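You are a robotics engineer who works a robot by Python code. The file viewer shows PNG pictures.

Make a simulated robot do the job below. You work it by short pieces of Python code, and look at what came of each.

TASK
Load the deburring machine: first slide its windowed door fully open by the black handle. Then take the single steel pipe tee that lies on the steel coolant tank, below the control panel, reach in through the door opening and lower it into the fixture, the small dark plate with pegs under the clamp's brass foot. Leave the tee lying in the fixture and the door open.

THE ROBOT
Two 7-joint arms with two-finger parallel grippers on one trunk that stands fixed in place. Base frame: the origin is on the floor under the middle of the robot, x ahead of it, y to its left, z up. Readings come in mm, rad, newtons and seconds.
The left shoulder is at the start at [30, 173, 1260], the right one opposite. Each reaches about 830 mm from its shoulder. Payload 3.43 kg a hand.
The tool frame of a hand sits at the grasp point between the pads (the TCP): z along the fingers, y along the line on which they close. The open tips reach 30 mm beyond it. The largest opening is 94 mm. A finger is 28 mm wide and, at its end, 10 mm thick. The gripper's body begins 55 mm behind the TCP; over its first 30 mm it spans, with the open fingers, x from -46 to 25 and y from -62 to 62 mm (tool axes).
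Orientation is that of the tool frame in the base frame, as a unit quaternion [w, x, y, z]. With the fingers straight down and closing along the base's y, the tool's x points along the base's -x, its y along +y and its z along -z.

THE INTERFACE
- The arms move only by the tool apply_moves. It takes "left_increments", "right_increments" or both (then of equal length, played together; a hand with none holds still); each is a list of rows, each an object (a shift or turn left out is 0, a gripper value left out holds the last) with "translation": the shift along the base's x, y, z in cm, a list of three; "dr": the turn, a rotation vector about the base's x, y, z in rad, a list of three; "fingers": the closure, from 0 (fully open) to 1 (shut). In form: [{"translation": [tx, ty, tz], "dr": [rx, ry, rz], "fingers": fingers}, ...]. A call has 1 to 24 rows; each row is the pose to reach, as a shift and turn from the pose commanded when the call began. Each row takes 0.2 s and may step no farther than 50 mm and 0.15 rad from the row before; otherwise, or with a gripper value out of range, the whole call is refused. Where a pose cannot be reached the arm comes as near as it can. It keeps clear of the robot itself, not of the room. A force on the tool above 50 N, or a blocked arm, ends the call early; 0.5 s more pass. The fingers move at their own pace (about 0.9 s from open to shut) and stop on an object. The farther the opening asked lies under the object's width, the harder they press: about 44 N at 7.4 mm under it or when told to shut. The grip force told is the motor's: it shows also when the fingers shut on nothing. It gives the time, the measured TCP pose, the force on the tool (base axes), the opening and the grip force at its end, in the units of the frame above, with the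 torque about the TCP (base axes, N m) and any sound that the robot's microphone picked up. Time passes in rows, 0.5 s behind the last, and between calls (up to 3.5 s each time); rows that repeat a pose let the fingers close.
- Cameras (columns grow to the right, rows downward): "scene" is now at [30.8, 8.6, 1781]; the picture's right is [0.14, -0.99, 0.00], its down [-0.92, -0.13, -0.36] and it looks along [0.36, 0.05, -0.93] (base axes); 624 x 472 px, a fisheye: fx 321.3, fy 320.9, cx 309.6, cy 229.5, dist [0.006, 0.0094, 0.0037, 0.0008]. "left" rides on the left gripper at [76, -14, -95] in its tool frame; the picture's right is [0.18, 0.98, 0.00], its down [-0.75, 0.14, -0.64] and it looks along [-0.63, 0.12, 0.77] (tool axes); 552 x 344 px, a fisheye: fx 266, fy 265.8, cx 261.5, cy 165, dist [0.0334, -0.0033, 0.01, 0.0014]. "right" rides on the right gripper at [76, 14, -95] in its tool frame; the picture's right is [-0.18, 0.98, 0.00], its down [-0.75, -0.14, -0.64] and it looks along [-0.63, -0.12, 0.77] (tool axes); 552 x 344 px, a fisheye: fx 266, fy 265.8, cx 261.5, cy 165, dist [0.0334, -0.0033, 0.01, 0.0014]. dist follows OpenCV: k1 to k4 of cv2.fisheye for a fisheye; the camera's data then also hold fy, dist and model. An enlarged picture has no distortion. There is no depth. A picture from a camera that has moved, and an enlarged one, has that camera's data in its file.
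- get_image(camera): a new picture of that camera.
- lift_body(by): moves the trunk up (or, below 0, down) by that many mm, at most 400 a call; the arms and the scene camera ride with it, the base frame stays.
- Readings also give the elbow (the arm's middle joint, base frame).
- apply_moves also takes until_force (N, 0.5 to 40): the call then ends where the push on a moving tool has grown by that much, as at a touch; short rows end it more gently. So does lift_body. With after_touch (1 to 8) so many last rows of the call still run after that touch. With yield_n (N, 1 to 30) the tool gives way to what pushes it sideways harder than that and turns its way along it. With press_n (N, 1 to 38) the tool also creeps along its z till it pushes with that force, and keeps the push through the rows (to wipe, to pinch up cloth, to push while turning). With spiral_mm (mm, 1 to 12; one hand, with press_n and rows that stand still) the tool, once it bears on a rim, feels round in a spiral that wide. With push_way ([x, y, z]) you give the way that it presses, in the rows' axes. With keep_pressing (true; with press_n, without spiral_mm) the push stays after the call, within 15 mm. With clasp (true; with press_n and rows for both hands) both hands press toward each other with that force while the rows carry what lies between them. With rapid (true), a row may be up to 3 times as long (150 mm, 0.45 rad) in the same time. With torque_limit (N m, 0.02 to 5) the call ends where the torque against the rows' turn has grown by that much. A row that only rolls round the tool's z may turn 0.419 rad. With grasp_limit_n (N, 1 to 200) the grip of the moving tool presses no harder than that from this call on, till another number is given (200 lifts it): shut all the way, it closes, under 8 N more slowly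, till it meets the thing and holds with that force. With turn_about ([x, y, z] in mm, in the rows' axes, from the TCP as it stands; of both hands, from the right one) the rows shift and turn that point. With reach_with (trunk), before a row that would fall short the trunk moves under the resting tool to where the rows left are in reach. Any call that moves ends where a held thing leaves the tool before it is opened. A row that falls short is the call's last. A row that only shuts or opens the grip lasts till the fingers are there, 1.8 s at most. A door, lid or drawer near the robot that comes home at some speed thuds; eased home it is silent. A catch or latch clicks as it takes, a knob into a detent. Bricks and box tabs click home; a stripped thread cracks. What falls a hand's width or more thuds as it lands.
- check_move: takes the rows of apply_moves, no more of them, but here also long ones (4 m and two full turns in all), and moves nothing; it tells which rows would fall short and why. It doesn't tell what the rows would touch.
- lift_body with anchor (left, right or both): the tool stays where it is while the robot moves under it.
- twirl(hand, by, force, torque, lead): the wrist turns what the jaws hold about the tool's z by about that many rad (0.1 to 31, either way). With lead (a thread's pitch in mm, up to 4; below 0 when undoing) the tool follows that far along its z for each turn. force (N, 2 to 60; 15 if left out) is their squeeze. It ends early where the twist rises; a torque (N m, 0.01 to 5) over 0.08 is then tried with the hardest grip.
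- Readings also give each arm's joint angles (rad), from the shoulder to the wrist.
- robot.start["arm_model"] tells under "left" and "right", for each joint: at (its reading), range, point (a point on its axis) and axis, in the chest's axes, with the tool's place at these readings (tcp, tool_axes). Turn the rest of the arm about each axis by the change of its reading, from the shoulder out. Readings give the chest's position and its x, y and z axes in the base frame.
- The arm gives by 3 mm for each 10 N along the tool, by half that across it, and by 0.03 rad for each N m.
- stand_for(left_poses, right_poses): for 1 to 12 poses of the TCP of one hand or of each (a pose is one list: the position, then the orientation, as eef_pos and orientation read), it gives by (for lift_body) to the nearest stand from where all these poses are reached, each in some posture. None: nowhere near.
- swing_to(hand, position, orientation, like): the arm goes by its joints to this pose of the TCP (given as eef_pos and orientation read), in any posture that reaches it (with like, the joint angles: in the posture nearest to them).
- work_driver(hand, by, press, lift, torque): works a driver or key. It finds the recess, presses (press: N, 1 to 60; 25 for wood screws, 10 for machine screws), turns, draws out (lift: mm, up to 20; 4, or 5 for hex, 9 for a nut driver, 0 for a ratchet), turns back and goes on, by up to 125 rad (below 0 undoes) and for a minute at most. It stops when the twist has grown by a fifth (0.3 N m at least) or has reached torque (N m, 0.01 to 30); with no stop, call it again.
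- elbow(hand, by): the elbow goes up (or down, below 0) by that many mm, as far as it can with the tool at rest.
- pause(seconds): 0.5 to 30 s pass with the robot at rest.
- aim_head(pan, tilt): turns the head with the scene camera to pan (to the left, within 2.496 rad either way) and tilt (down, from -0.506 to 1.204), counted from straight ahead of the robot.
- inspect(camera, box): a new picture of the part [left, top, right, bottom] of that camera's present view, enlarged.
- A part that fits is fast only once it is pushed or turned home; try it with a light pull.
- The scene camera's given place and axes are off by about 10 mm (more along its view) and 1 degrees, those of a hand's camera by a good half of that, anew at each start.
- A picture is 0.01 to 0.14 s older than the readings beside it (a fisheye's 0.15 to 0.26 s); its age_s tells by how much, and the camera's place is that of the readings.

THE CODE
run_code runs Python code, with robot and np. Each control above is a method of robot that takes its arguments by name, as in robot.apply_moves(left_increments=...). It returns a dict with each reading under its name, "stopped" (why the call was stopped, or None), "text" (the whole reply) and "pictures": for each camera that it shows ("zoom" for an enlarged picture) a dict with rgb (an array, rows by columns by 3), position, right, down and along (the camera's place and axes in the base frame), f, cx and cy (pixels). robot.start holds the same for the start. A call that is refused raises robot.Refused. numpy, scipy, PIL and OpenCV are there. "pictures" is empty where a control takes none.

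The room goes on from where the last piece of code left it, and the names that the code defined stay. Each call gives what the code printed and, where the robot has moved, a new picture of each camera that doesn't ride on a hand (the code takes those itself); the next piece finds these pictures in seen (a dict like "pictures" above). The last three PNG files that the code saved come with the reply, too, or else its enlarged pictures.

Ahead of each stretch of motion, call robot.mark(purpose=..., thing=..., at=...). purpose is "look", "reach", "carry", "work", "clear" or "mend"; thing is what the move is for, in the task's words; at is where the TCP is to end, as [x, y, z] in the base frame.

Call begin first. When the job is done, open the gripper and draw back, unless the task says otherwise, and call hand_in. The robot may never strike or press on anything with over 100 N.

Request:
begin()

```text
The code runs in /workdir/runs/start0.
time_s: 0.0
left_eef_pos: [377.3, 173.3, 1450.2]
left_orientation: [-0.001, -0.001, 1.0, 0.001]
left_force: [-0.4, -0.2, -0.5]
left_moment: [0.04, -0.02, -0.04]
left_gripper_width: 93.9
left_gripper_force: 0.0
left_joint angles: [-0.49, 0.134, -0.138, 1.367, -0.314, 1.758, 0.312]
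left_elbow: [100.0, 251.1, 1565.8]
right_eef_pos: [377.2, -174.4, 1202.9]
right_orientation: [0.001, 0.0, 1.0, 0.0]
right_force: [-0.1, 0.9, 0.2]
right_moment: [0.0, -0.03, -0.01]
right_gripper_width: 94.1
right_gripper_force: 0.1
right_joint angles: [-0.147, 0.211, 0.0, 2.072, -0.428, 0.956, 0.414]
right_elbow: [134.8, -265.3, 1553.5]
trunk travel left (down, up): [-377.0, 33.0]
chest position: [-0.7, 0.4, 1259.8]
chest axes: [[1.0, 0.0, 0.0], [0.0, 1.0, 0.0], [0.0, 0.0, 1.0]]
head pan, tilt: [0.141, 1.201]
at 0 s; pictures: scene
```

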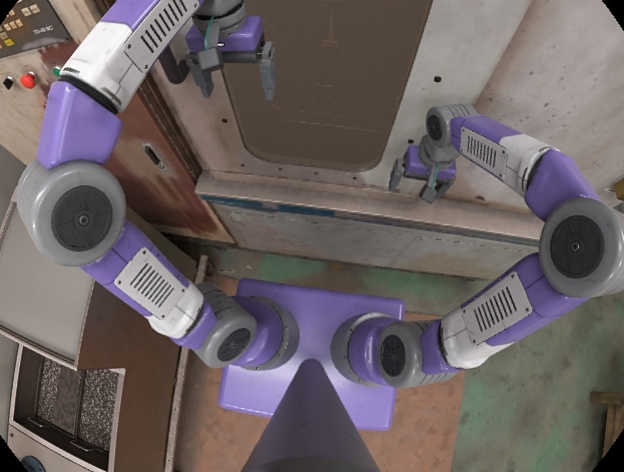

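```python
import json, cv2
from PIL import Image
print(robot.start.keys())
print(robot.start['text'])
print(json.dumps(robot.start['arm_model']))
def save(p,name,scale=1):
    im=Image.fromarray(p['rgb'])
    if scale!=1: im=im.resize((im.width*scale,im.height*scale),Image.LANCZOS)
    im.save(name)
P={}
for c in ['scene','left','right']:
    r=robot.get_image(camera=c)
    p=r['pictures'][c]; P[c]=p
    print(c,{k:v for k,v in p.items() if k!='rgb'})
    save(p,c+'.png',2)
```

```text
dict_keys(['stopped', 'text', 'time_s', 'left_eef_pos', 'left_orientation', 'left_force', 'left_moment', 'left_gripper_width', 'left_gripper_force', 'left_joint angles', 'left_elbow', 'right_eef_pos', 'right_orientation', 'right_force', 'right_moment', 'right_gripper_width', 'right_gripper_force', 'right_joint angles', 'right_elbow', 'trunk travel left (down, up)', 'chest position', 'chest axes', 'head pan, tilt', 'pictures', 'arm_model'])
time_s: 0.0
left_eef_pos: [377.3, 173.3, 1450.2]
left_orientation: [-0.001, -0.001, 1.0, 0.001]
left_force: [-0.4, -0.2, -0.5]
left_moment: [0.04, -0.02, -0.04]
left_gripper_width: 93.9
left_gripper_force: 0.0
left_joint angles: [-0.49, 0.134, -0.138, 1.367, -0.314, 1.758, 0.312]
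left_elbow: [100.0, 251.1, 1565.8]
right_eef_pos: [377.2, -174.4, 1202.9]
right_orientation: [0.001, 0.0, 1.0, 0.0]
right_force: [-0.1, 0.9, 0.2]
right_moment: [0.0, -0.03, -0.01]
right_gripper_width: 94.1
right_gripper_force: 0.1
right_joint angles: [-0.147, 0.211, 0.0, 2.072, -0.428, 0.956, 0.414]
right_elbow: [134.8, -265.3, 1553.5]
trunk travel left (down, up): [-377.0, 33.0]
chest position: [-0.7, 0.4, 1259.8]
chest axes: [[1.0, 0.0, 0.0], [0.0, 1.0, 0.0], [0.0, 0.0, 1.0]]
head pan, tilt: [0.141, 1.201]
{"left": {"at": [-0.49026, 0.13439, -0.13736, 1.36677, -0.31486, 1.7572, 0.31206], "range": [[-2.25147, 2.25147], [-1.46608, 2.05949], [-2.56563, 2.56563], [0.03491, 2.56563], [-2.86234, 2.86234], [-2.00713, 2.00713], [-3.00197, 3.00197]], "point": [[30.0, 119.2, -148.5], [30.0, 173.4, 0.0], [41.4, 200.6, 92.1], [101.2, 250.9, 306.8], [187.6, 234.5, 357.7], [376.9, 173.5, 395.2], [376.9, 173.5, 325.2]], "axis": [[0.0, 0.3429, 0.9394], [0.4708, 0.8287, -0.3025], [-0.1183, -0.2805, -0.9525], [0.3466, 0.8873, -0.3043], [-0.9352, 0.3017, -0.1854], [0.3071, 0.9517, 0.0], [-0.0002, 0.0, 1.0]], "slides": [false, false, false, false, false, false, false], "tcp": [376.9, 173.5, 190.2], "tool_axes": [[-1.0, 0.0, -0.0002], [0.0, 1.0, 0.0], [0.0002, 0.0, -1.0]]}, "right": {"at": [-0.14608, 0.21118, 0.00035, 2.07223, -0.42813, 0.95661, 0.41294], "range": [[-2.25147, 2.25147], [-1.46608, 2.05949], [-2.56563, 2.56563], [0.03491, 2.56563], [-2.86234, 2.86234], [-2.00713, 2.00713], [-3.00197, 3.00197]], "point": [[30.0, -119.2, -148.5], [30.0, -173.4, 0.0], [50.1, -203.1, 89.9], [131.2, -265.0, 294.3], [225.4, -239.8, 265.8], [376.9, -173.4, 149.1], [376.9, -173.4, 79.1]], "axis": [[0.0, 0.3429, -0.9394], [-0.1455, 0.9294, 0.3393], [0.2074, -0.3066, 0.929], [-0.1458, 0.9293, 0.3393],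 [0.7486, 0.3279, -0.5764], [-0.4012, 0.916, 0.0], [-0.0001, 0.0, -1.0]], "slides": [false, false, false, false, false, false, false], "tcp": [376.9, -173.4, -55.9], "tool_axes": [[-1.0, 0.0001, 0.0001], [0.0001, 1.0, 0.0], [-0.0001, 0.0, -1.0]]}}
scene {'position': array([  30.8,    8.6, 1781. ]), 'right': array([ 0.1403, -0.9901,  0.    ]), 'down': array([-0.9228, -0.1308, -0.3624]), 'along': array([ 0.3588,  0.0508, -0.932 ]), 'f': 321.3, 'cx': 309.6, 'cy': 229.5, 'fy': 320.9, 'dist': array([0.006 , 0.0094, 0.0037, 0.0008]), 'model': 'fisheye', 'age_s': 0.22}
left {'position': array([ 300.2,  158.8, 1544.5]), 'right': array([-1.836e-01,  9.830e-01, -6.000e-04]), 'down': array([0.7534, 0.1411, 0.6422]), 'along': array([ 0.6314,  0.1175, -0.7665]), 'f': 266.0, 'cx': 261.5, 'cy': 165.0, 'fy': 265.8, 'dist': array([ 0.0334, -0.0033,  0.01  ,  0.0014]), 'model': 'fisheye', 'age_s': 0.218}
right {'position': array([ 301.3, -159.2, 1298. ]), 'right': array([ 1.862e-01,  9.825e-01, -2.000e-04]), 'down': array([ 0.7533, -0.1427,  0.6419]), 'along': array([ 0.6307, -0.1196, -0.7667]), 'f': 266.0, 'cx': 261.5, 'cy': 165.0, 'fy': 265.8, 'dist': array([ 0.0334, -0.0033,  0.01  ,  0.0014]), 'model': 'fisheye', 'age_s': 0.224}
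at 0 s; pictures: scene.png, left.png, right.png
```

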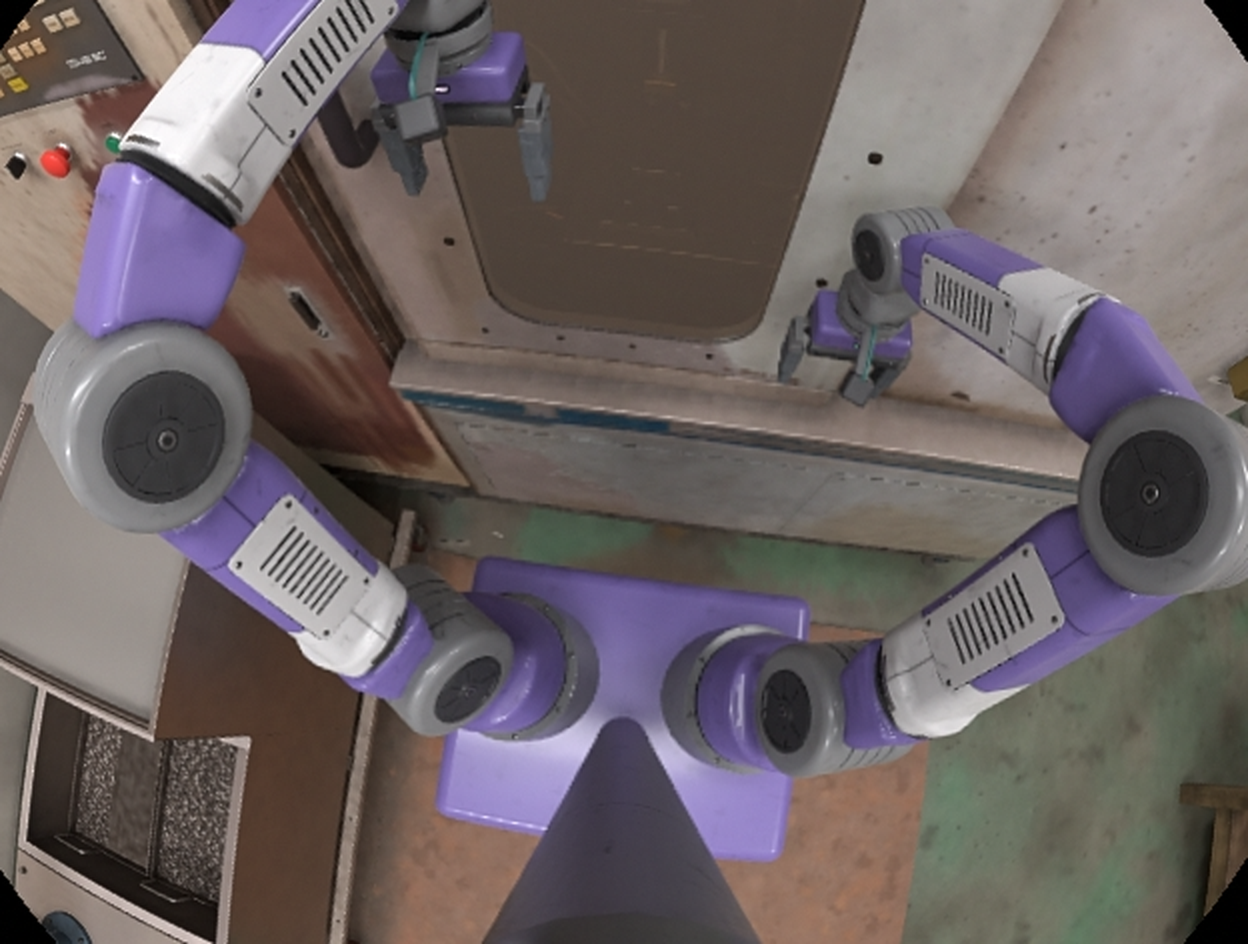

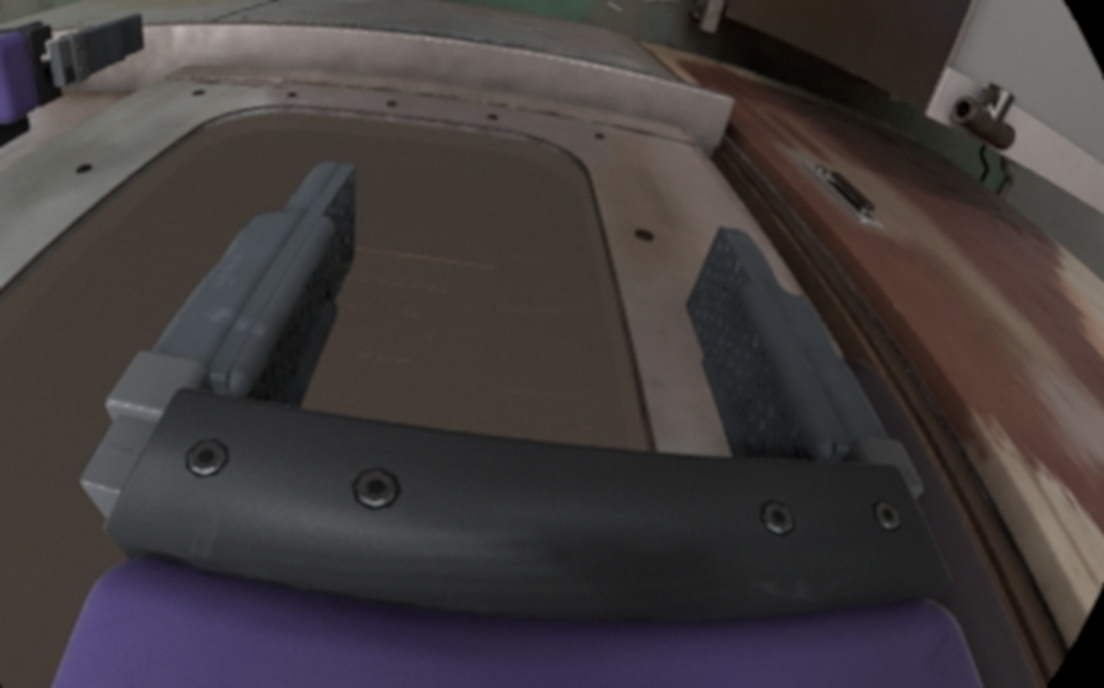

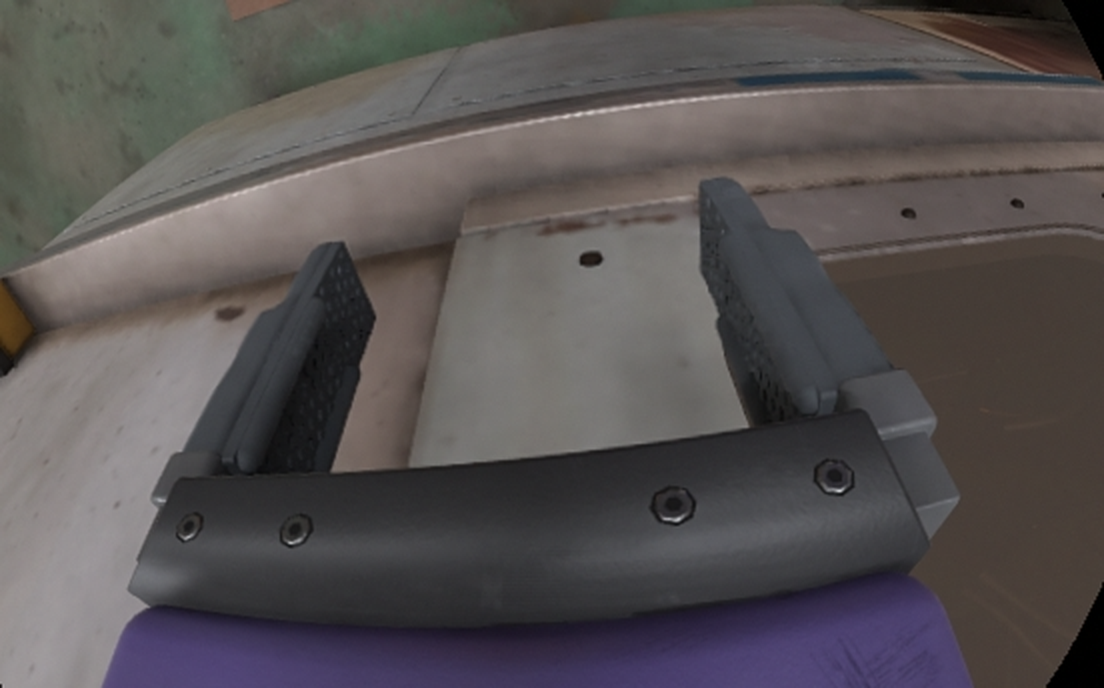

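```python
from scipy.spatial.transform import Rotation as Rot
def ray(p,u,v):
    if p.get('model')=='fisheye':
        K=np.array([[p['f'],0,p['cx']],[0,p.get('fy',p['f']),p['cy']],[0,0,1.]])
        xd=(u-p['cx'])/p['f']; yd=(v-p['cy'])/p.get('fy',p['f'])
        rd=np.hypot(xd,yd); k=p['dist']; th=rd
        for _ in range(30):
            f=th*(1+k[0]*th**2+k[1]*th**4+k[2]*th**6+k[3]*th**8)-rd
            df=1+3*k[0]*th**2+5*k[1]*th**4+7*k[2]*th**6+9*k[3]*th**8
            th-=f/df
        s=np.sin(th)/rd if rd>1e-9 else 1
        d=np.array([xd*s,yd*s,np.cos(th)])
    else:
        d=np.array([(u-p['cx'])/p['f'],(v-p['cy'])/p.get('fy',p['f']),1.]); d/=np.linalg.norm(d)
    w=d[0]*np.array(p['right'])+d[1]*np.array(p['down'])+d[2]*np.array(p['along'])
    return np.array(p['position'],float), w/np.linalg.norm(w)
def proj(p,X):
    d=np.array(X,float)-np.array(p['position'])
    x,y,z=d@np.array(p['right']),d@np.array(p['down']),d@np.array(p['along'])
    if p.get('model')=='fisheye':
        r=np.hypot(x,y); th=np.arctan2(r,z); k=p['dist']
        td=th*(1+k[0]*th**2+k[1]*th**4+k[2]*th**6+k[3]*th**8)
        return np.array([p['cx']+p['f']*td*x/r, p['cy']+p.get('fy',p['f'])*td*y/r])
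    return np.array([p['cx']+p['f']*x/z,p['cy']+p.get('fy',p['f'])*y/z])
def tri(rays):
    A=np.zeros((3,3));b=np.zeros(3)
    for o,d in rays:
        M=np.eye(3)-np.outer(d,d);A+=M;b+=M@o
    X=np.linalg.solve(A,b)
    return X,[float(np.linalg.norm(np.cross(X-o,d))) for o,d in rays]
def hit(r,axis,val):
    o,d=r; return o+d*(val-o[axis])/d[axis]
np.set_printoptions(precision=3,suppress=True,linewidth=160)
P0=dict(P)
# door screws
for s,l,r_ in [((449,241),(644,234),None),((485,330),(599,135),None),((560,338),(492,117),None),((632,346),(391,103),(1017,203)),((709,356),(292,94),(908,213)),((821,283),(199,92),(591,259)),((875,158),(84,168),None),((391,385),(733,99),None)]:
    rs=[ray(P0['scene'],s[0]/2,s[1]/2),ray(P0['left'],l[0]/2,l[1]/2)]
    if r_: rs.append(ray(P0['right'],r_[0]/2,r_[1]/2))
    print(tri(rs))
robot.mark(purpose='look',thing='door and its black handle',at=[377,173,1450])
r=robot.aim_head(pan=0.15,tilt=0.6)
print(r['text'])
```

```text
(array([ 431.174,  246.058, 1288.726]), [5.4289375729131, 5.428937572913436])
(array([ 439.533,  244.561, 1102.63 ]), [6.485947031051986, 6.485947031051956])
(array([ 450.677,  151.56 , 1079.092]), [7.632778339523564, 7.6327783395235125])
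(array([ 429.264,   63.675, 1114.196]), [14.43630047542351, 11.324900244919352, 11.271554454022649])
(array([ 423.242,  -22.431, 1125.592]), [20.47308866473487, 15.597634465594815, 14.453698895338544])
(array([ 457.095, -141.247, 1139.22 ]), [78.53926031310958, 47.35858865122245, 46.03862490421632])
(array([ 452.026, -113.014, 1363.407]), [74.38955453869072, 74.38955453869052])
(array([ 390.943,  389.098, 1016.51 ]), [5.446812511472591, 5.446812511472694])
time_s: 1.4
left_eef_pos: [377.3, 173.3, 1450.2]
left_orientation: [-0.001, -0.001, 1.0, 0.001]
left_force: [-0.2, -0.1, -0.8]
left_moment: [0.02, 0.01, -0.01]
left_gripper_width: 93.9
left_gripper_force: 0.0
left_joint angles: [-0.49, 0.134, -0.138, 1.367, -0.314, 1.758, 0.312]
left_elbow: [100.0, 251.1, 1565.8]
right_eef_pos: [377.2, -174.4, 1202.9]
right_orientation: [0.001, 0.0, 1.0, 0.0]
right_force: [-0.9, -0.2, 0.4]
right_moment: [0.01, -0.01, 0.01]
right_gripper_width: 94.1
right_gripper_force: 0.1
right_joint angles: [-0.147, 0.211, 0.0, 2.072, -0.428, 0.956, 0.414]
right_elbow: [134.8, -265.3, 1553.5]
trunk travel left (down, up): [-377.0, 33.0]
chest position: [-0.7, 0.4, 1259.8]
chest axes: [[1.0, 0.0, 0.0], [0.0, 1.0, 0.0], [0.0, 0.0, 1.0]]
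head pan, tilt: [0.148, 0.6]
at 1 s; pictures: scene
```

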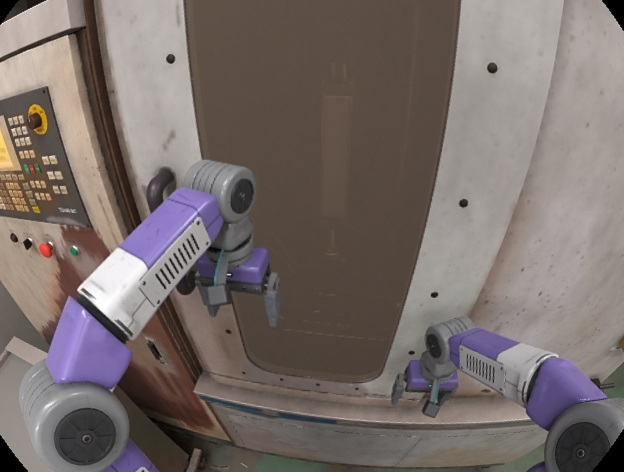

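```python
P1=robot.get_image(camera='scene')['pictures']['scene']
print({k:v for k,v in P1.items() if k!='rgb'})
save(P1,'scene.png',2)
z=robot.inspect(camera='scene',box=[110,140,290,320]); Z1=z['pictures']['zoom']; print({k:v for k,v in Z1.items() if k!='rgb'},Z1['rgb'].shape)
save(Z1,'z1.png')
z=robot.inspect(camera='scene',box=[230,40,440,380]); Z2=z['pictures']['zoom']
a=Z2['rgb'].astype(float); 
g=cv2.GaussianBlur(a,(0,0),1.2); m=np.median(g.reshape(-1,3),0)
Image.fromarray(np.clip((g-m)*6+110,0,255).astype(np.uint8)).save('z2.png')
```

```text
{'position': array([  69.7,   14.9, 1831.1]), 'right': array([ 0.149, -0.989,  0.   ]), 'down': array([-0.559, -0.084, -0.825]), 'along': array([ 0.816,  0.123, -0.565]), 'f': 321.3, 'cx': 309.6, 'cy': 229.5, 'fy': 320.9, 'dist': array([0.006, 0.009, 0.004, 0.001]), 'model': 'fisheye', 'age_s': 0.226}
{'position': array([  69.7,   14.9, 1831.1]), 'right': array([ 0.149, -0.989,  0.   ]), 'down': array([-0.559, -0.084, -0.825]), 'along': array([ 0.816,  0.123, -0.565]), 'f': 926.8, 'cx': 680.6, 'cy': 309.9, 'age_s': 0.226} (624, 624, 3)
at 1 s; pictures: scene.png, z1.png, z2.png
```

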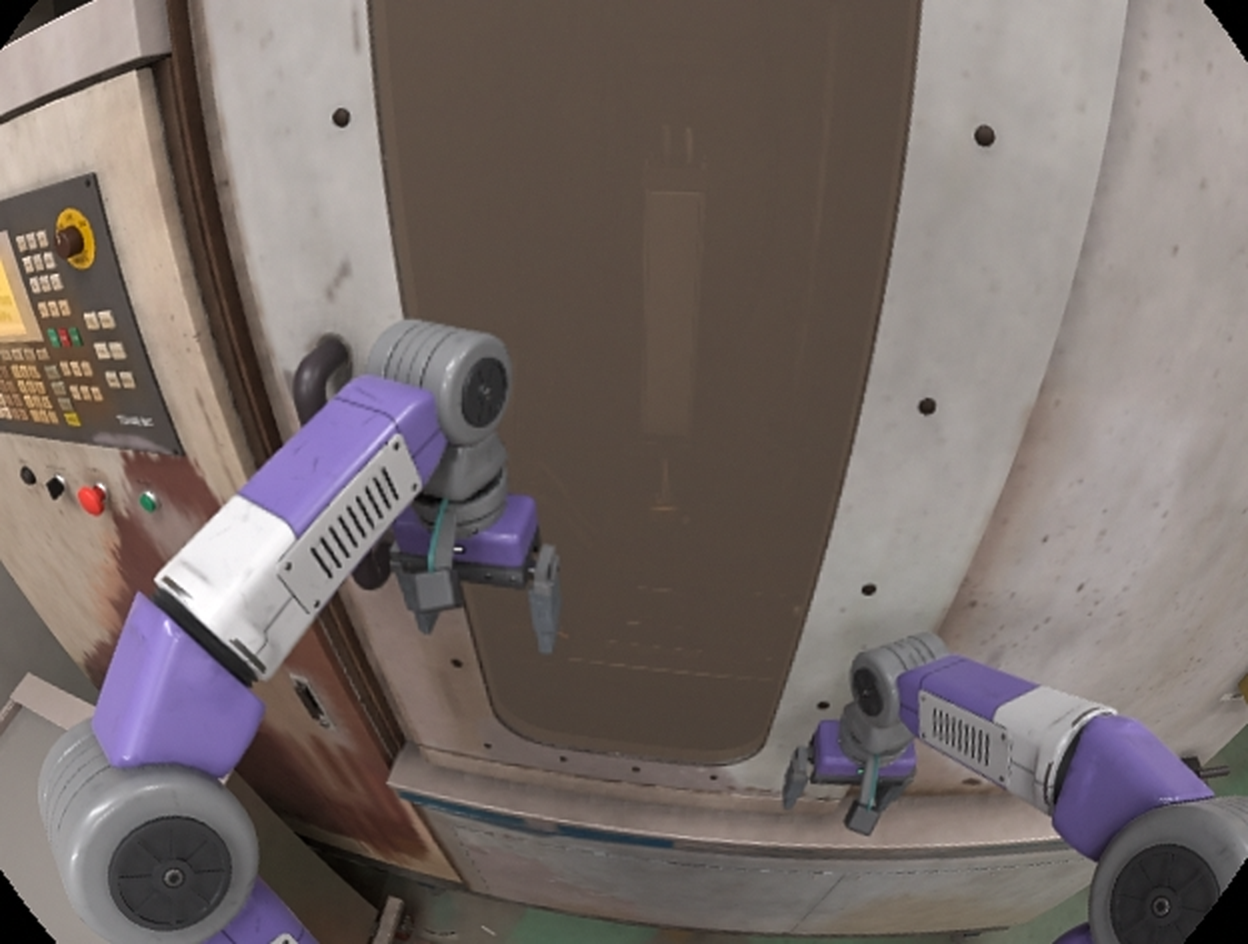

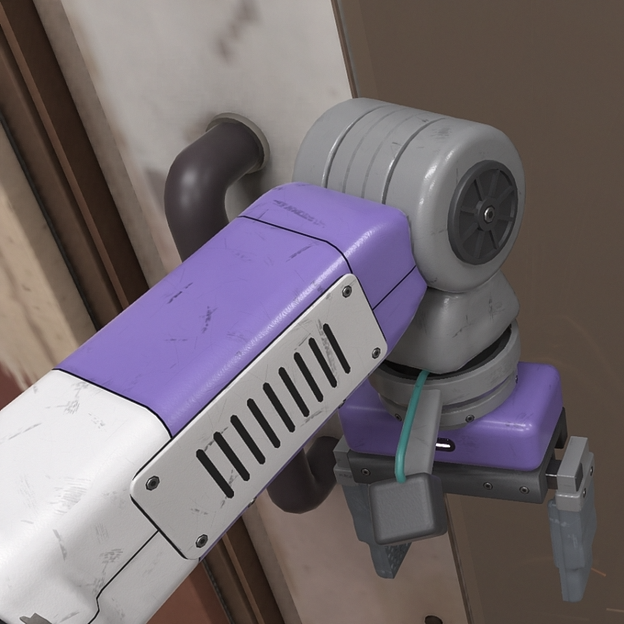

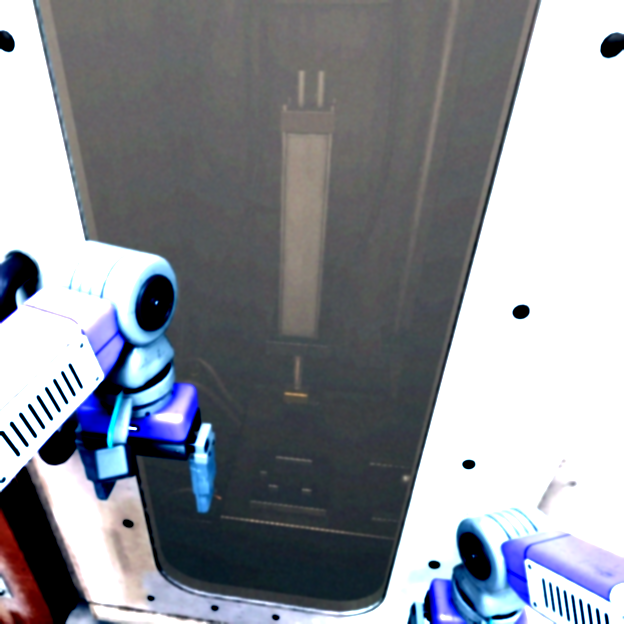

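```python
pts=[((449,241),(457,663),(644,234),None),((485,330),(487,745),(599,135),(1103,195)),((560,338),(563,759),(492,117),(1017,203)),((632,346),(636,769),(391,103),(908,213)),((709,356),(714,777),(292,94),None),(None,None,(199,92),(591,259)),((821,283),(823,705),(84,168),None),((391,385),(389,784),(733,99),None),((875,158),(868,589),None,None)]
cams=[P0['scene'],P1,P0['left'],P0['right']]
for t in pts:
    rs=[ray(c,q[0]/2-.25,q[1]/2-.25) for c,q in zip(cams,t) if q]
    print(tri(rs))
z=robot.inspect(camera='left',box=[440,15,552,105]); ZT=z['pictures']['zoom']; print({k:v for k,v in ZT.items() if k!='rgb'},ZT['rgb'].shape)
save(ZT,'z1.png')
z=robot.inspect(camera='left',box=[380,150,552,344]); ZH=z['pictures']['zoom']; print({k:v for k,v in ZH.items() if k!='rgb'},ZH['rgb'].shape)
save(ZH,'z2.png')
z=robot.inspect(camera='right',box=[0,80,150,230]); ZR=z['pictures']['zoom']
save(ZR,'z3.png')
```

```text
(array([ 426.54 ,  239.61 , 1304.601]), [6.528927512756329, 9.429222629292228, 7.5640567470826054])
(array([ 468.798,  259.067, 1047.059]), [6.687356642573018, 15.518899207230142, 14.642834790678164, 8.91280125310542])
(array([ 468.229,  153.454, 1048.418]), [5.9783304613996755, 14.153654814533335, 12.935190839765326, 8.196712327132218])
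(array([ 468.911,   55.564, 1047.208]), [6.2729584818400745, 14.15660557539601, 13.002394511615524, 8.389695848900388])
(array([ 462.185,  -42.908, 1067.386]), [3.8768736128632186, 11.229988621521994, 14.085370503591271])
(array([ 462.608, -150.64 , 1044.444]), [2.4203950374066308, 2.4203950374067875])
(array([ 467.849, -145.906, 1243.464]), [1.9343855392500744, 9.793583726434306, 11.371829713675467])
(array([ 388.188,  379.132, 1038.974]), [7.962331417224867, 7.933032663088494, 5.133495754275171])
(array([ 525.281, -167.998, 1383.783]), [0.38808754027787595, 0.3880875402779678])
{'position': array([ 300.2,  158.8, 1544.5]), 'right': array([-0.184,  0.983, -0.001]), 'down': array([0.753, 0.141, 0.642]), 'along': array([ 0.631,  0.117, -0.766]), 'f': 294.0, 'cx': -78.6, 'cy': 630.2, 'age_s': 0.224} (552, 552, 3)
{'position': array([ 300.2,  158.8, 1544.5]), 'right': array([-0.184,  0.983, -0.001]), 'down': array([0.753, 0.141, 0.642]), 'along': array([ 0.631,  0.117, -0.766]), 'f': 247.1, 'cx': 21.8, 'cy': 21.8, 'age_s': 0.224} (552, 552, 3)
at 1 s; pictures: z1.png, z2.png, z3.png
```

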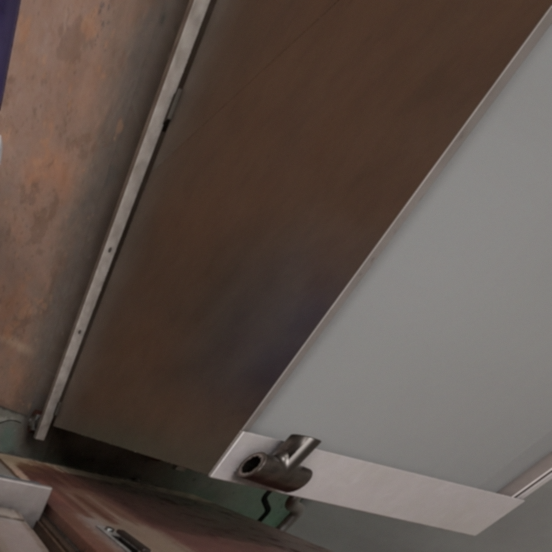

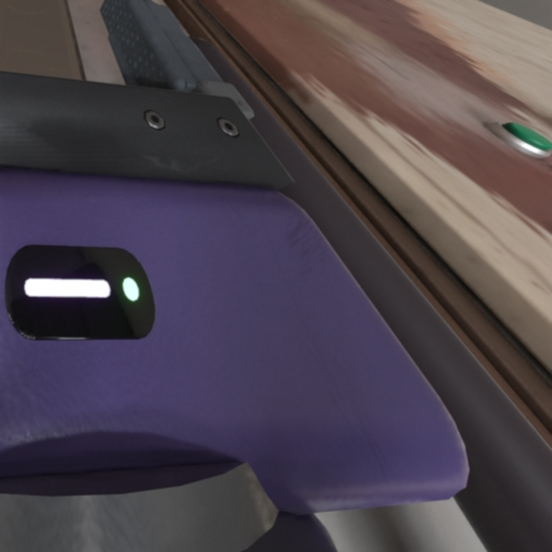

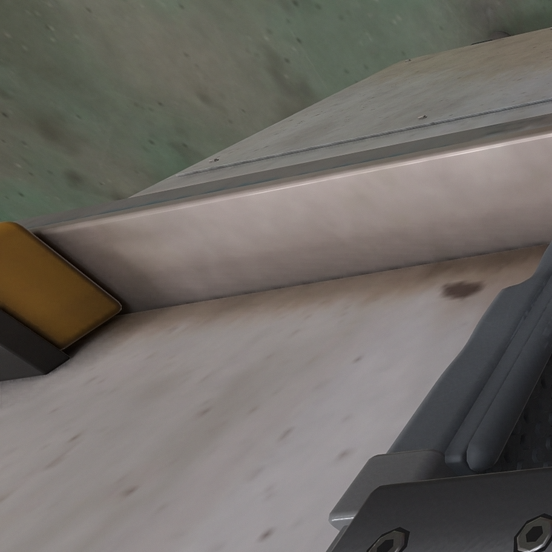

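```python
for X in [462,470,478]:
    print(X,'top base',hit(ray(Z1,238,145),0,X),'bot',hit(ray(Z1,328,456),0,X), 'door right edge',hit(ray(P0['right'],460/2,240/2),0,X),hit(ray(P0['right'],411/2,465/2),0,X),hit(ray(P1,1127/2,0),0,X),hit(ray(P1,1030/2,400/2),0,X))
    print('   left edge',hit(ray(P1,205/2,0),0,X),hit(ray(P1,268/2,380/2),0,X),hit(ray(P1,415/2,742/2),0,X), hit(ray(P0['left'],700/2,145/2),0,X))
    print('   screws',[hit(ray(P1,u/2,v/2),0,X) for u,v in [(457,663),(823,705),(868,589),(927,406),(984,135),(341,117)]])
# handle bar
for X in [400,410,420,430]:
    print(X,hit(ray(Z1,200,230),0,X),hit(ray(Z1,171,230),0,X),hit(ray(Z1,228,222),0,X),hit(ray(Z1,290,480),0,X),'L',hit(ray(ZH,420,322),0,X),hit(ray(ZH,552,468),0,X),hit(ray(ZH,490,552),0,X),hit(ray(ZH,458,505),0,X),hit(ray(ZH,220,50),0,X))
print(hit(ray(ZR,122,308),2,1030),hit(ray(ZR,25,225),2,1030))
z=robot.inspect(camera='scene',box=[185,235,295,345]); ZG1=z['pictures']['zoom']; save(ZG1,'z1.png',2)
z=robot.inspect(camera='scene',box=[380,335,470,425]); ZG2=z['pictures']['zoom']; save(ZG2,'z2.png',2)
from PIL import ImageDraw
def qR(q): return Rot.from_quat([q[1],q[2],q[3],q[0]])
def Rq(R): 
    q=R.as_quat(); return [float(q[3]),float(q[0]),float(q[1]),float(q[2])]
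def draw(p,Xs,name,scale=2):
    im=Image.fromarray(p['rgb']); im=im.resize((im.width*scale,im.height*scale),Image.LANCZOS); d=ImageDraw.Draw(im)
    for X in Xs:
        u,v=(proj(p,X)+.5)*scale-.5; d.ellipse([u-2,v-2,u+2,v+2],fill=(255,0,0))
    im.save(name)
for h,Z,n in [('left',ZG1,'z1.png'),('right',ZG2,'z2.png')]:
    t=np.array(robot.start[h+'_eef_pos']); R=qR(robot.start[h+'_orientation'])
    draw(Z,[t+R.apply([a,b,30]) for a in (-14,0,14) for b in (-57,-47,47,57)],n)
```

```text
462 top base [ 462.     298.271 1636.557] bot [ 462.     298.784 1424.54 ] door right edge [ 462.   -230.63 1003.96] [ 462.    -234.849 1176.018] [ 462.    -231.717 1921.85 ] [ 462.    -224.675 1641.054]
   left edge [ 462.     368.211 1920.751] [ 462.     375.506 1609.902] [ 462.     358.824 1056.12 ] [462.    396.334 970.091]
   screws [array([ 462.   ,  253.88 , 1269.081]), array([ 462.   , -142.32 , 1267.955]), array([ 462.   , -142.86 , 1445.323]), array([ 462.   , -144.67 , 1626.606]), array([ 462.   , -145.612, 1815.511]), array([ 462.   ,  260.143, 1815.099])]
470 top base [ 470.    304.05 1632.59] bot [ 470.     304.573 1416.249] door right edge [ 470.    -234.186  989.322] [ 470.    -238.615 1169.946] [ 470.    -236.746 1923.7  ] [ 470.    -229.561 1637.178]
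   left edge [ 470.     375.416 1922.579] [ 470.     382.86  1605.391] [ 470.     365.838 1040.316] [470.    408.079 941.69 ]
   screws [array([ 470.   ,  258.754, 1257.62 ]), array([ 470.   , -145.526, 1256.472]), array([ 470.   , -146.077, 1437.456]), array([ 470.   , -147.924, 1622.436]), array([ 470.   , -148.885, 1815.193]), array([ 470.   ,  265.145, 1814.772])]
478 top base [ 478.     309.828 1628.622] bot [ 478.     310.363 1407.959] door right edge [ 478.    -237.742  974.684] [ 478.    -242.381 1163.873] [ 478.    -241.775 1925.551] [ 478.    -234.446 1633.303]
   left edge [ 478.     382.621 1924.407] [ 478.     390.213 1600.88 ] [ 478.     372.851 1024.512] [478.    419.823 913.289]
   screws [array([ 478.   ,  263.627, 1246.159]), array([ 478.   , -148.732, 1244.988]), array([ 478.   , -149.294, 1429.589]), array([ 478.   , -151.178, 1618.266]), array([ 478.   , -152.158, 1814.875]), array([ 478.   ,  270.146, 1814.446])]
400 [ 400.     284.669 1623.606] [ 400.     299.339 1622.373] [ 400.     269.418 1628.987] [ 400.     280.962 1467.122] L [ 400.     308.262 1545.539] [ 400.     313.808 1569.003] [ 400.     278.715 1576.581] [ 400.     278.124 1571.89 ] [ 400.     320.234 1423.067]
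410 [ 410.     292.836 1617.324] [ 410.     307.95  1616.053] [ 410.     277.124 1622.868] [ 410.     289.017 1456.103] L [ 410.     323.238 1545.643] [ 410.     329.34  1571.458] [ 410.     290.731 1579.796] [ 410.     290.081 1574.635] [ 410.     336.409 1410.899]
420 [ 420.     301.003 1611.042] [ 420.     316.562 1609.734] [ 420.     284.83  1616.749] [ 420.     297.073 1445.083] L [ 420.     338.214 1545.747] [ 420.     344.872 1573.913] [ 420.     302.746 1583.01 ] [ 420.     302.037 1577.379] [ 420.     352.585 1398.731]
430 [ 430.     309.171 1604.76 ] [ 430.     325.173 1603.415] [ 430.     292.535 1610.63 ] [ 430.     305.128 1434.064] L [ 430.     353.19  1545.851] [ 430.     360.404 1576.368] [ 430.     314.762 1586.225] [ 430.     313.994 1580.124] [ 430.     368.761 1386.564]
[ 441.496 -625.03  1030.   ] [ 379.599 -619.829 1030.   ]
at 1 s; pictures: z1.png, z2.png
```

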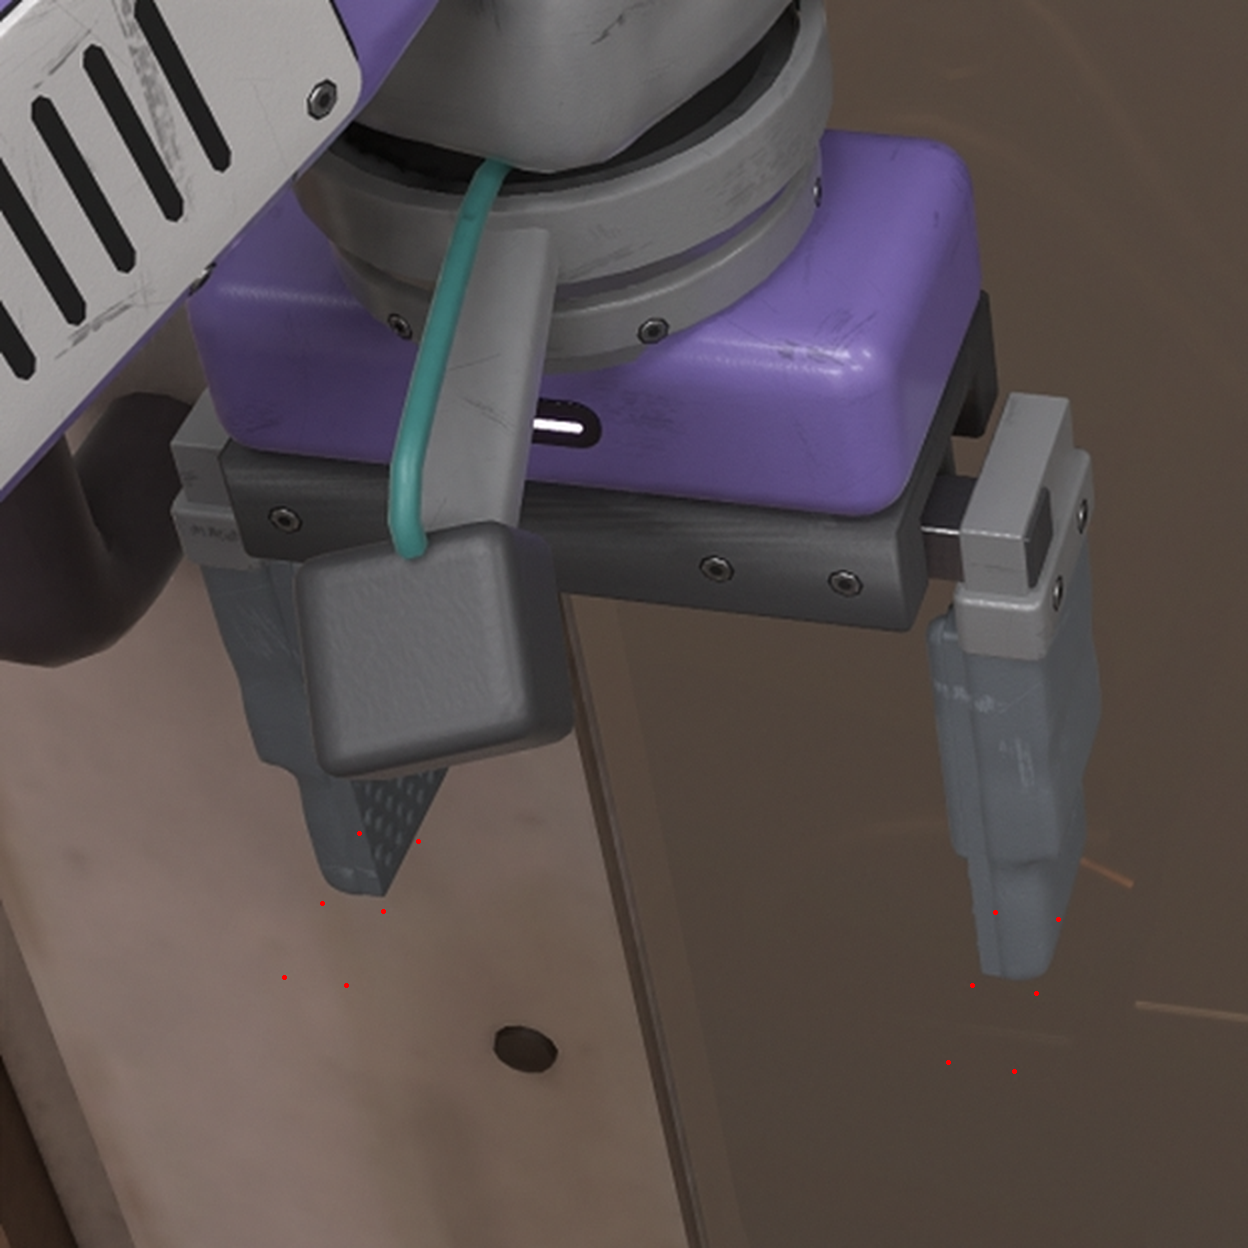

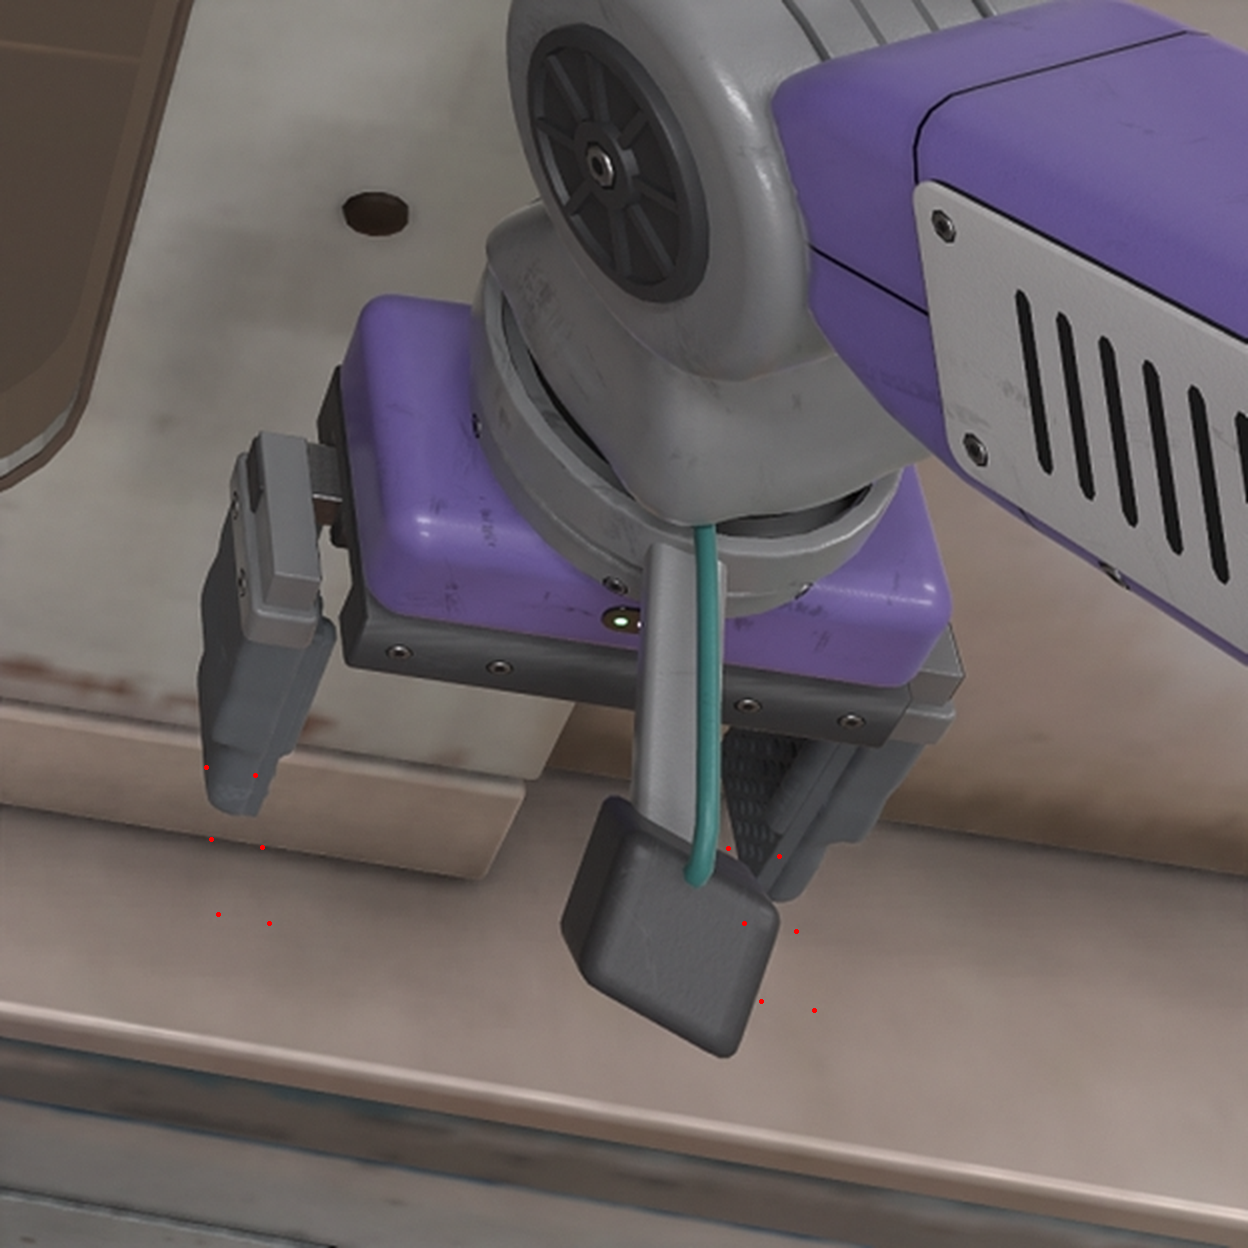

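```python
def zoom(cam,u,v,half,W=None):
    W,H=(624,472) if cam=='scene' else (552,344)
    l=int(np.clip(u-half,0,W-2*half)); t=int(np.clip(v-half,0,H-2*half))
    return robot.inspect(camera=cam,box=[l,t,l+2*half,t+2*half])['pictures']['zoom']
def blob(p,uv,rad=25):
    g=cv2.GaussianBlur(p['rgb'].astype(np.float32).mean(2),(0,0),0.8 if rad>10 else 0.3)
    u,v=int(round(uv[0])),int(round(uv[1])); H,W=g.shape
    u0,v0=max(0,u-rad),max(0,v-rad); s=g[v0:v+rad+1,u0:u+rad+1]
    bg=np.median(s); mn=s.min(); m=(s<(bg+mn)/2+0.1*(bg-mn)).astype(np.uint8)
    n,lab,st,c=cv2.connectedComponentsWithStats(m)
    k=1+np.argmin([np.hypot(c[i][0]+u0-uv[0],c[i][1]+v0-uv[1]) for i in range(1,n)])
    return c[k]+[u0,v0]
OBS=[] # (name, cam, pic, uv, sigma_px)
names=['sL1','b1','b2','b3','b4','b5','sR1',None,'sR2']
tiles=[]
for nm,t in zip(names,pts):
    if nm is None: continue
    for i,(c,cn,q) in enumerate(zip(cams,['scene','scene','left','right'],t)):
        if not q: continue
        uv=np.array(q)/2-.25
        if i==0:
            b=blob(c,uv,5); OBS.append((nm,cn,c,b,0.5)); continue
        Z=zoom(cn,uv[0],uv[1],45); o,d=ray(c,*uv); g=proj(Z,o+500*d); b=blob(Z,g)
        OBS.append((nm,cn,Z,b,1.2))
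        im=np.pad(Z['rgb'],((50,50),(50,50),(0,0))).copy(); u,v=int(round(b[0]))+50,int(round(b[1]))+50; im[v-1:v+2,u-1:u+2]=[255,0,0]; tiles.append(im[v-45:v+45,u-45:u+45])
        print(nm,cn,Z['f'],g,b)
while len(tiles)%7: tiles.append(tiles[0]*0)
Image.fromarray(np.vstack([np.hstack(tiles[i:i+7]) for i in range(0,len(tiles),7)])).save('z1.png')
ZL=robot.inspect(camera='left',box=[80,60,470,300])['pictures']['zoom']; save(ZL,'z2.png',2)
ZRr=robot.inspect(camera='right',box=[70,60,460,300])['pictures']['zoom']; save(ZRr,'z3.png',2)
for h,Z,n in [('left',ZL,'z2.png'),('right',ZRr,'z3.png')]:
    t=np.array(robot.start[h+'_eef_pos']); R=qR(robot.start[h+'_orientation'])
    draw(Z,[t+R.apply([a,b,30]) for a in (-7,0,7) for b in (-57,-47,47,57)],n)
```

```text
sL1 scene 1835.3 [337.487 286.957] [338.788 288.748]
sL1 left 1472.7 [261.621 297.128] [263.805 301.109]
b1 scene 1658.8 [337.32  280.931] [342.535 285.418]
b1 left 1353.8 [260.474 302.516] [264.731 308.479]
b1 right 579.4 [488.222 278.543] [499.778 279.495]
b2 scene 1705.3 [326.304 283.356] [329.895 285.78 ]
b2 left 1349.1 [287.399 301.879] [290.452 304.506]
b2 right 586.0 [220.377 309.903] [221.306 311.416]
b3 scene 1707.4 [312.555 285.991] [314.511 288.683]
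b3 left 1227.8 [303.595 309.65 ] [307.486 313.8  ]
b3 right 858.6 [230.64  306.958] [233.245 308.857]
b4 scene 1616.5 [294.489 279.856] [295.613 283.43 ]
b4 left 1083.8 [320.702 321.   ] [321.79 324.77]
b5 left 864.3 [328.934 323.909] [329.187 326.368]
b5 right 1546.4 [267.29  287.987] [278.679 284.595]
sR1 scene 1678.7 [283.069 280.901] [286.233 284.872]
sR1 left 688.8 [317.194 313.271] [317.737 314.863]
sR2 scene 1770.2 [288.056 291.039] [292.996 295.706]
at 1 s; pictures: z1.png, z2.png, z3.png
```

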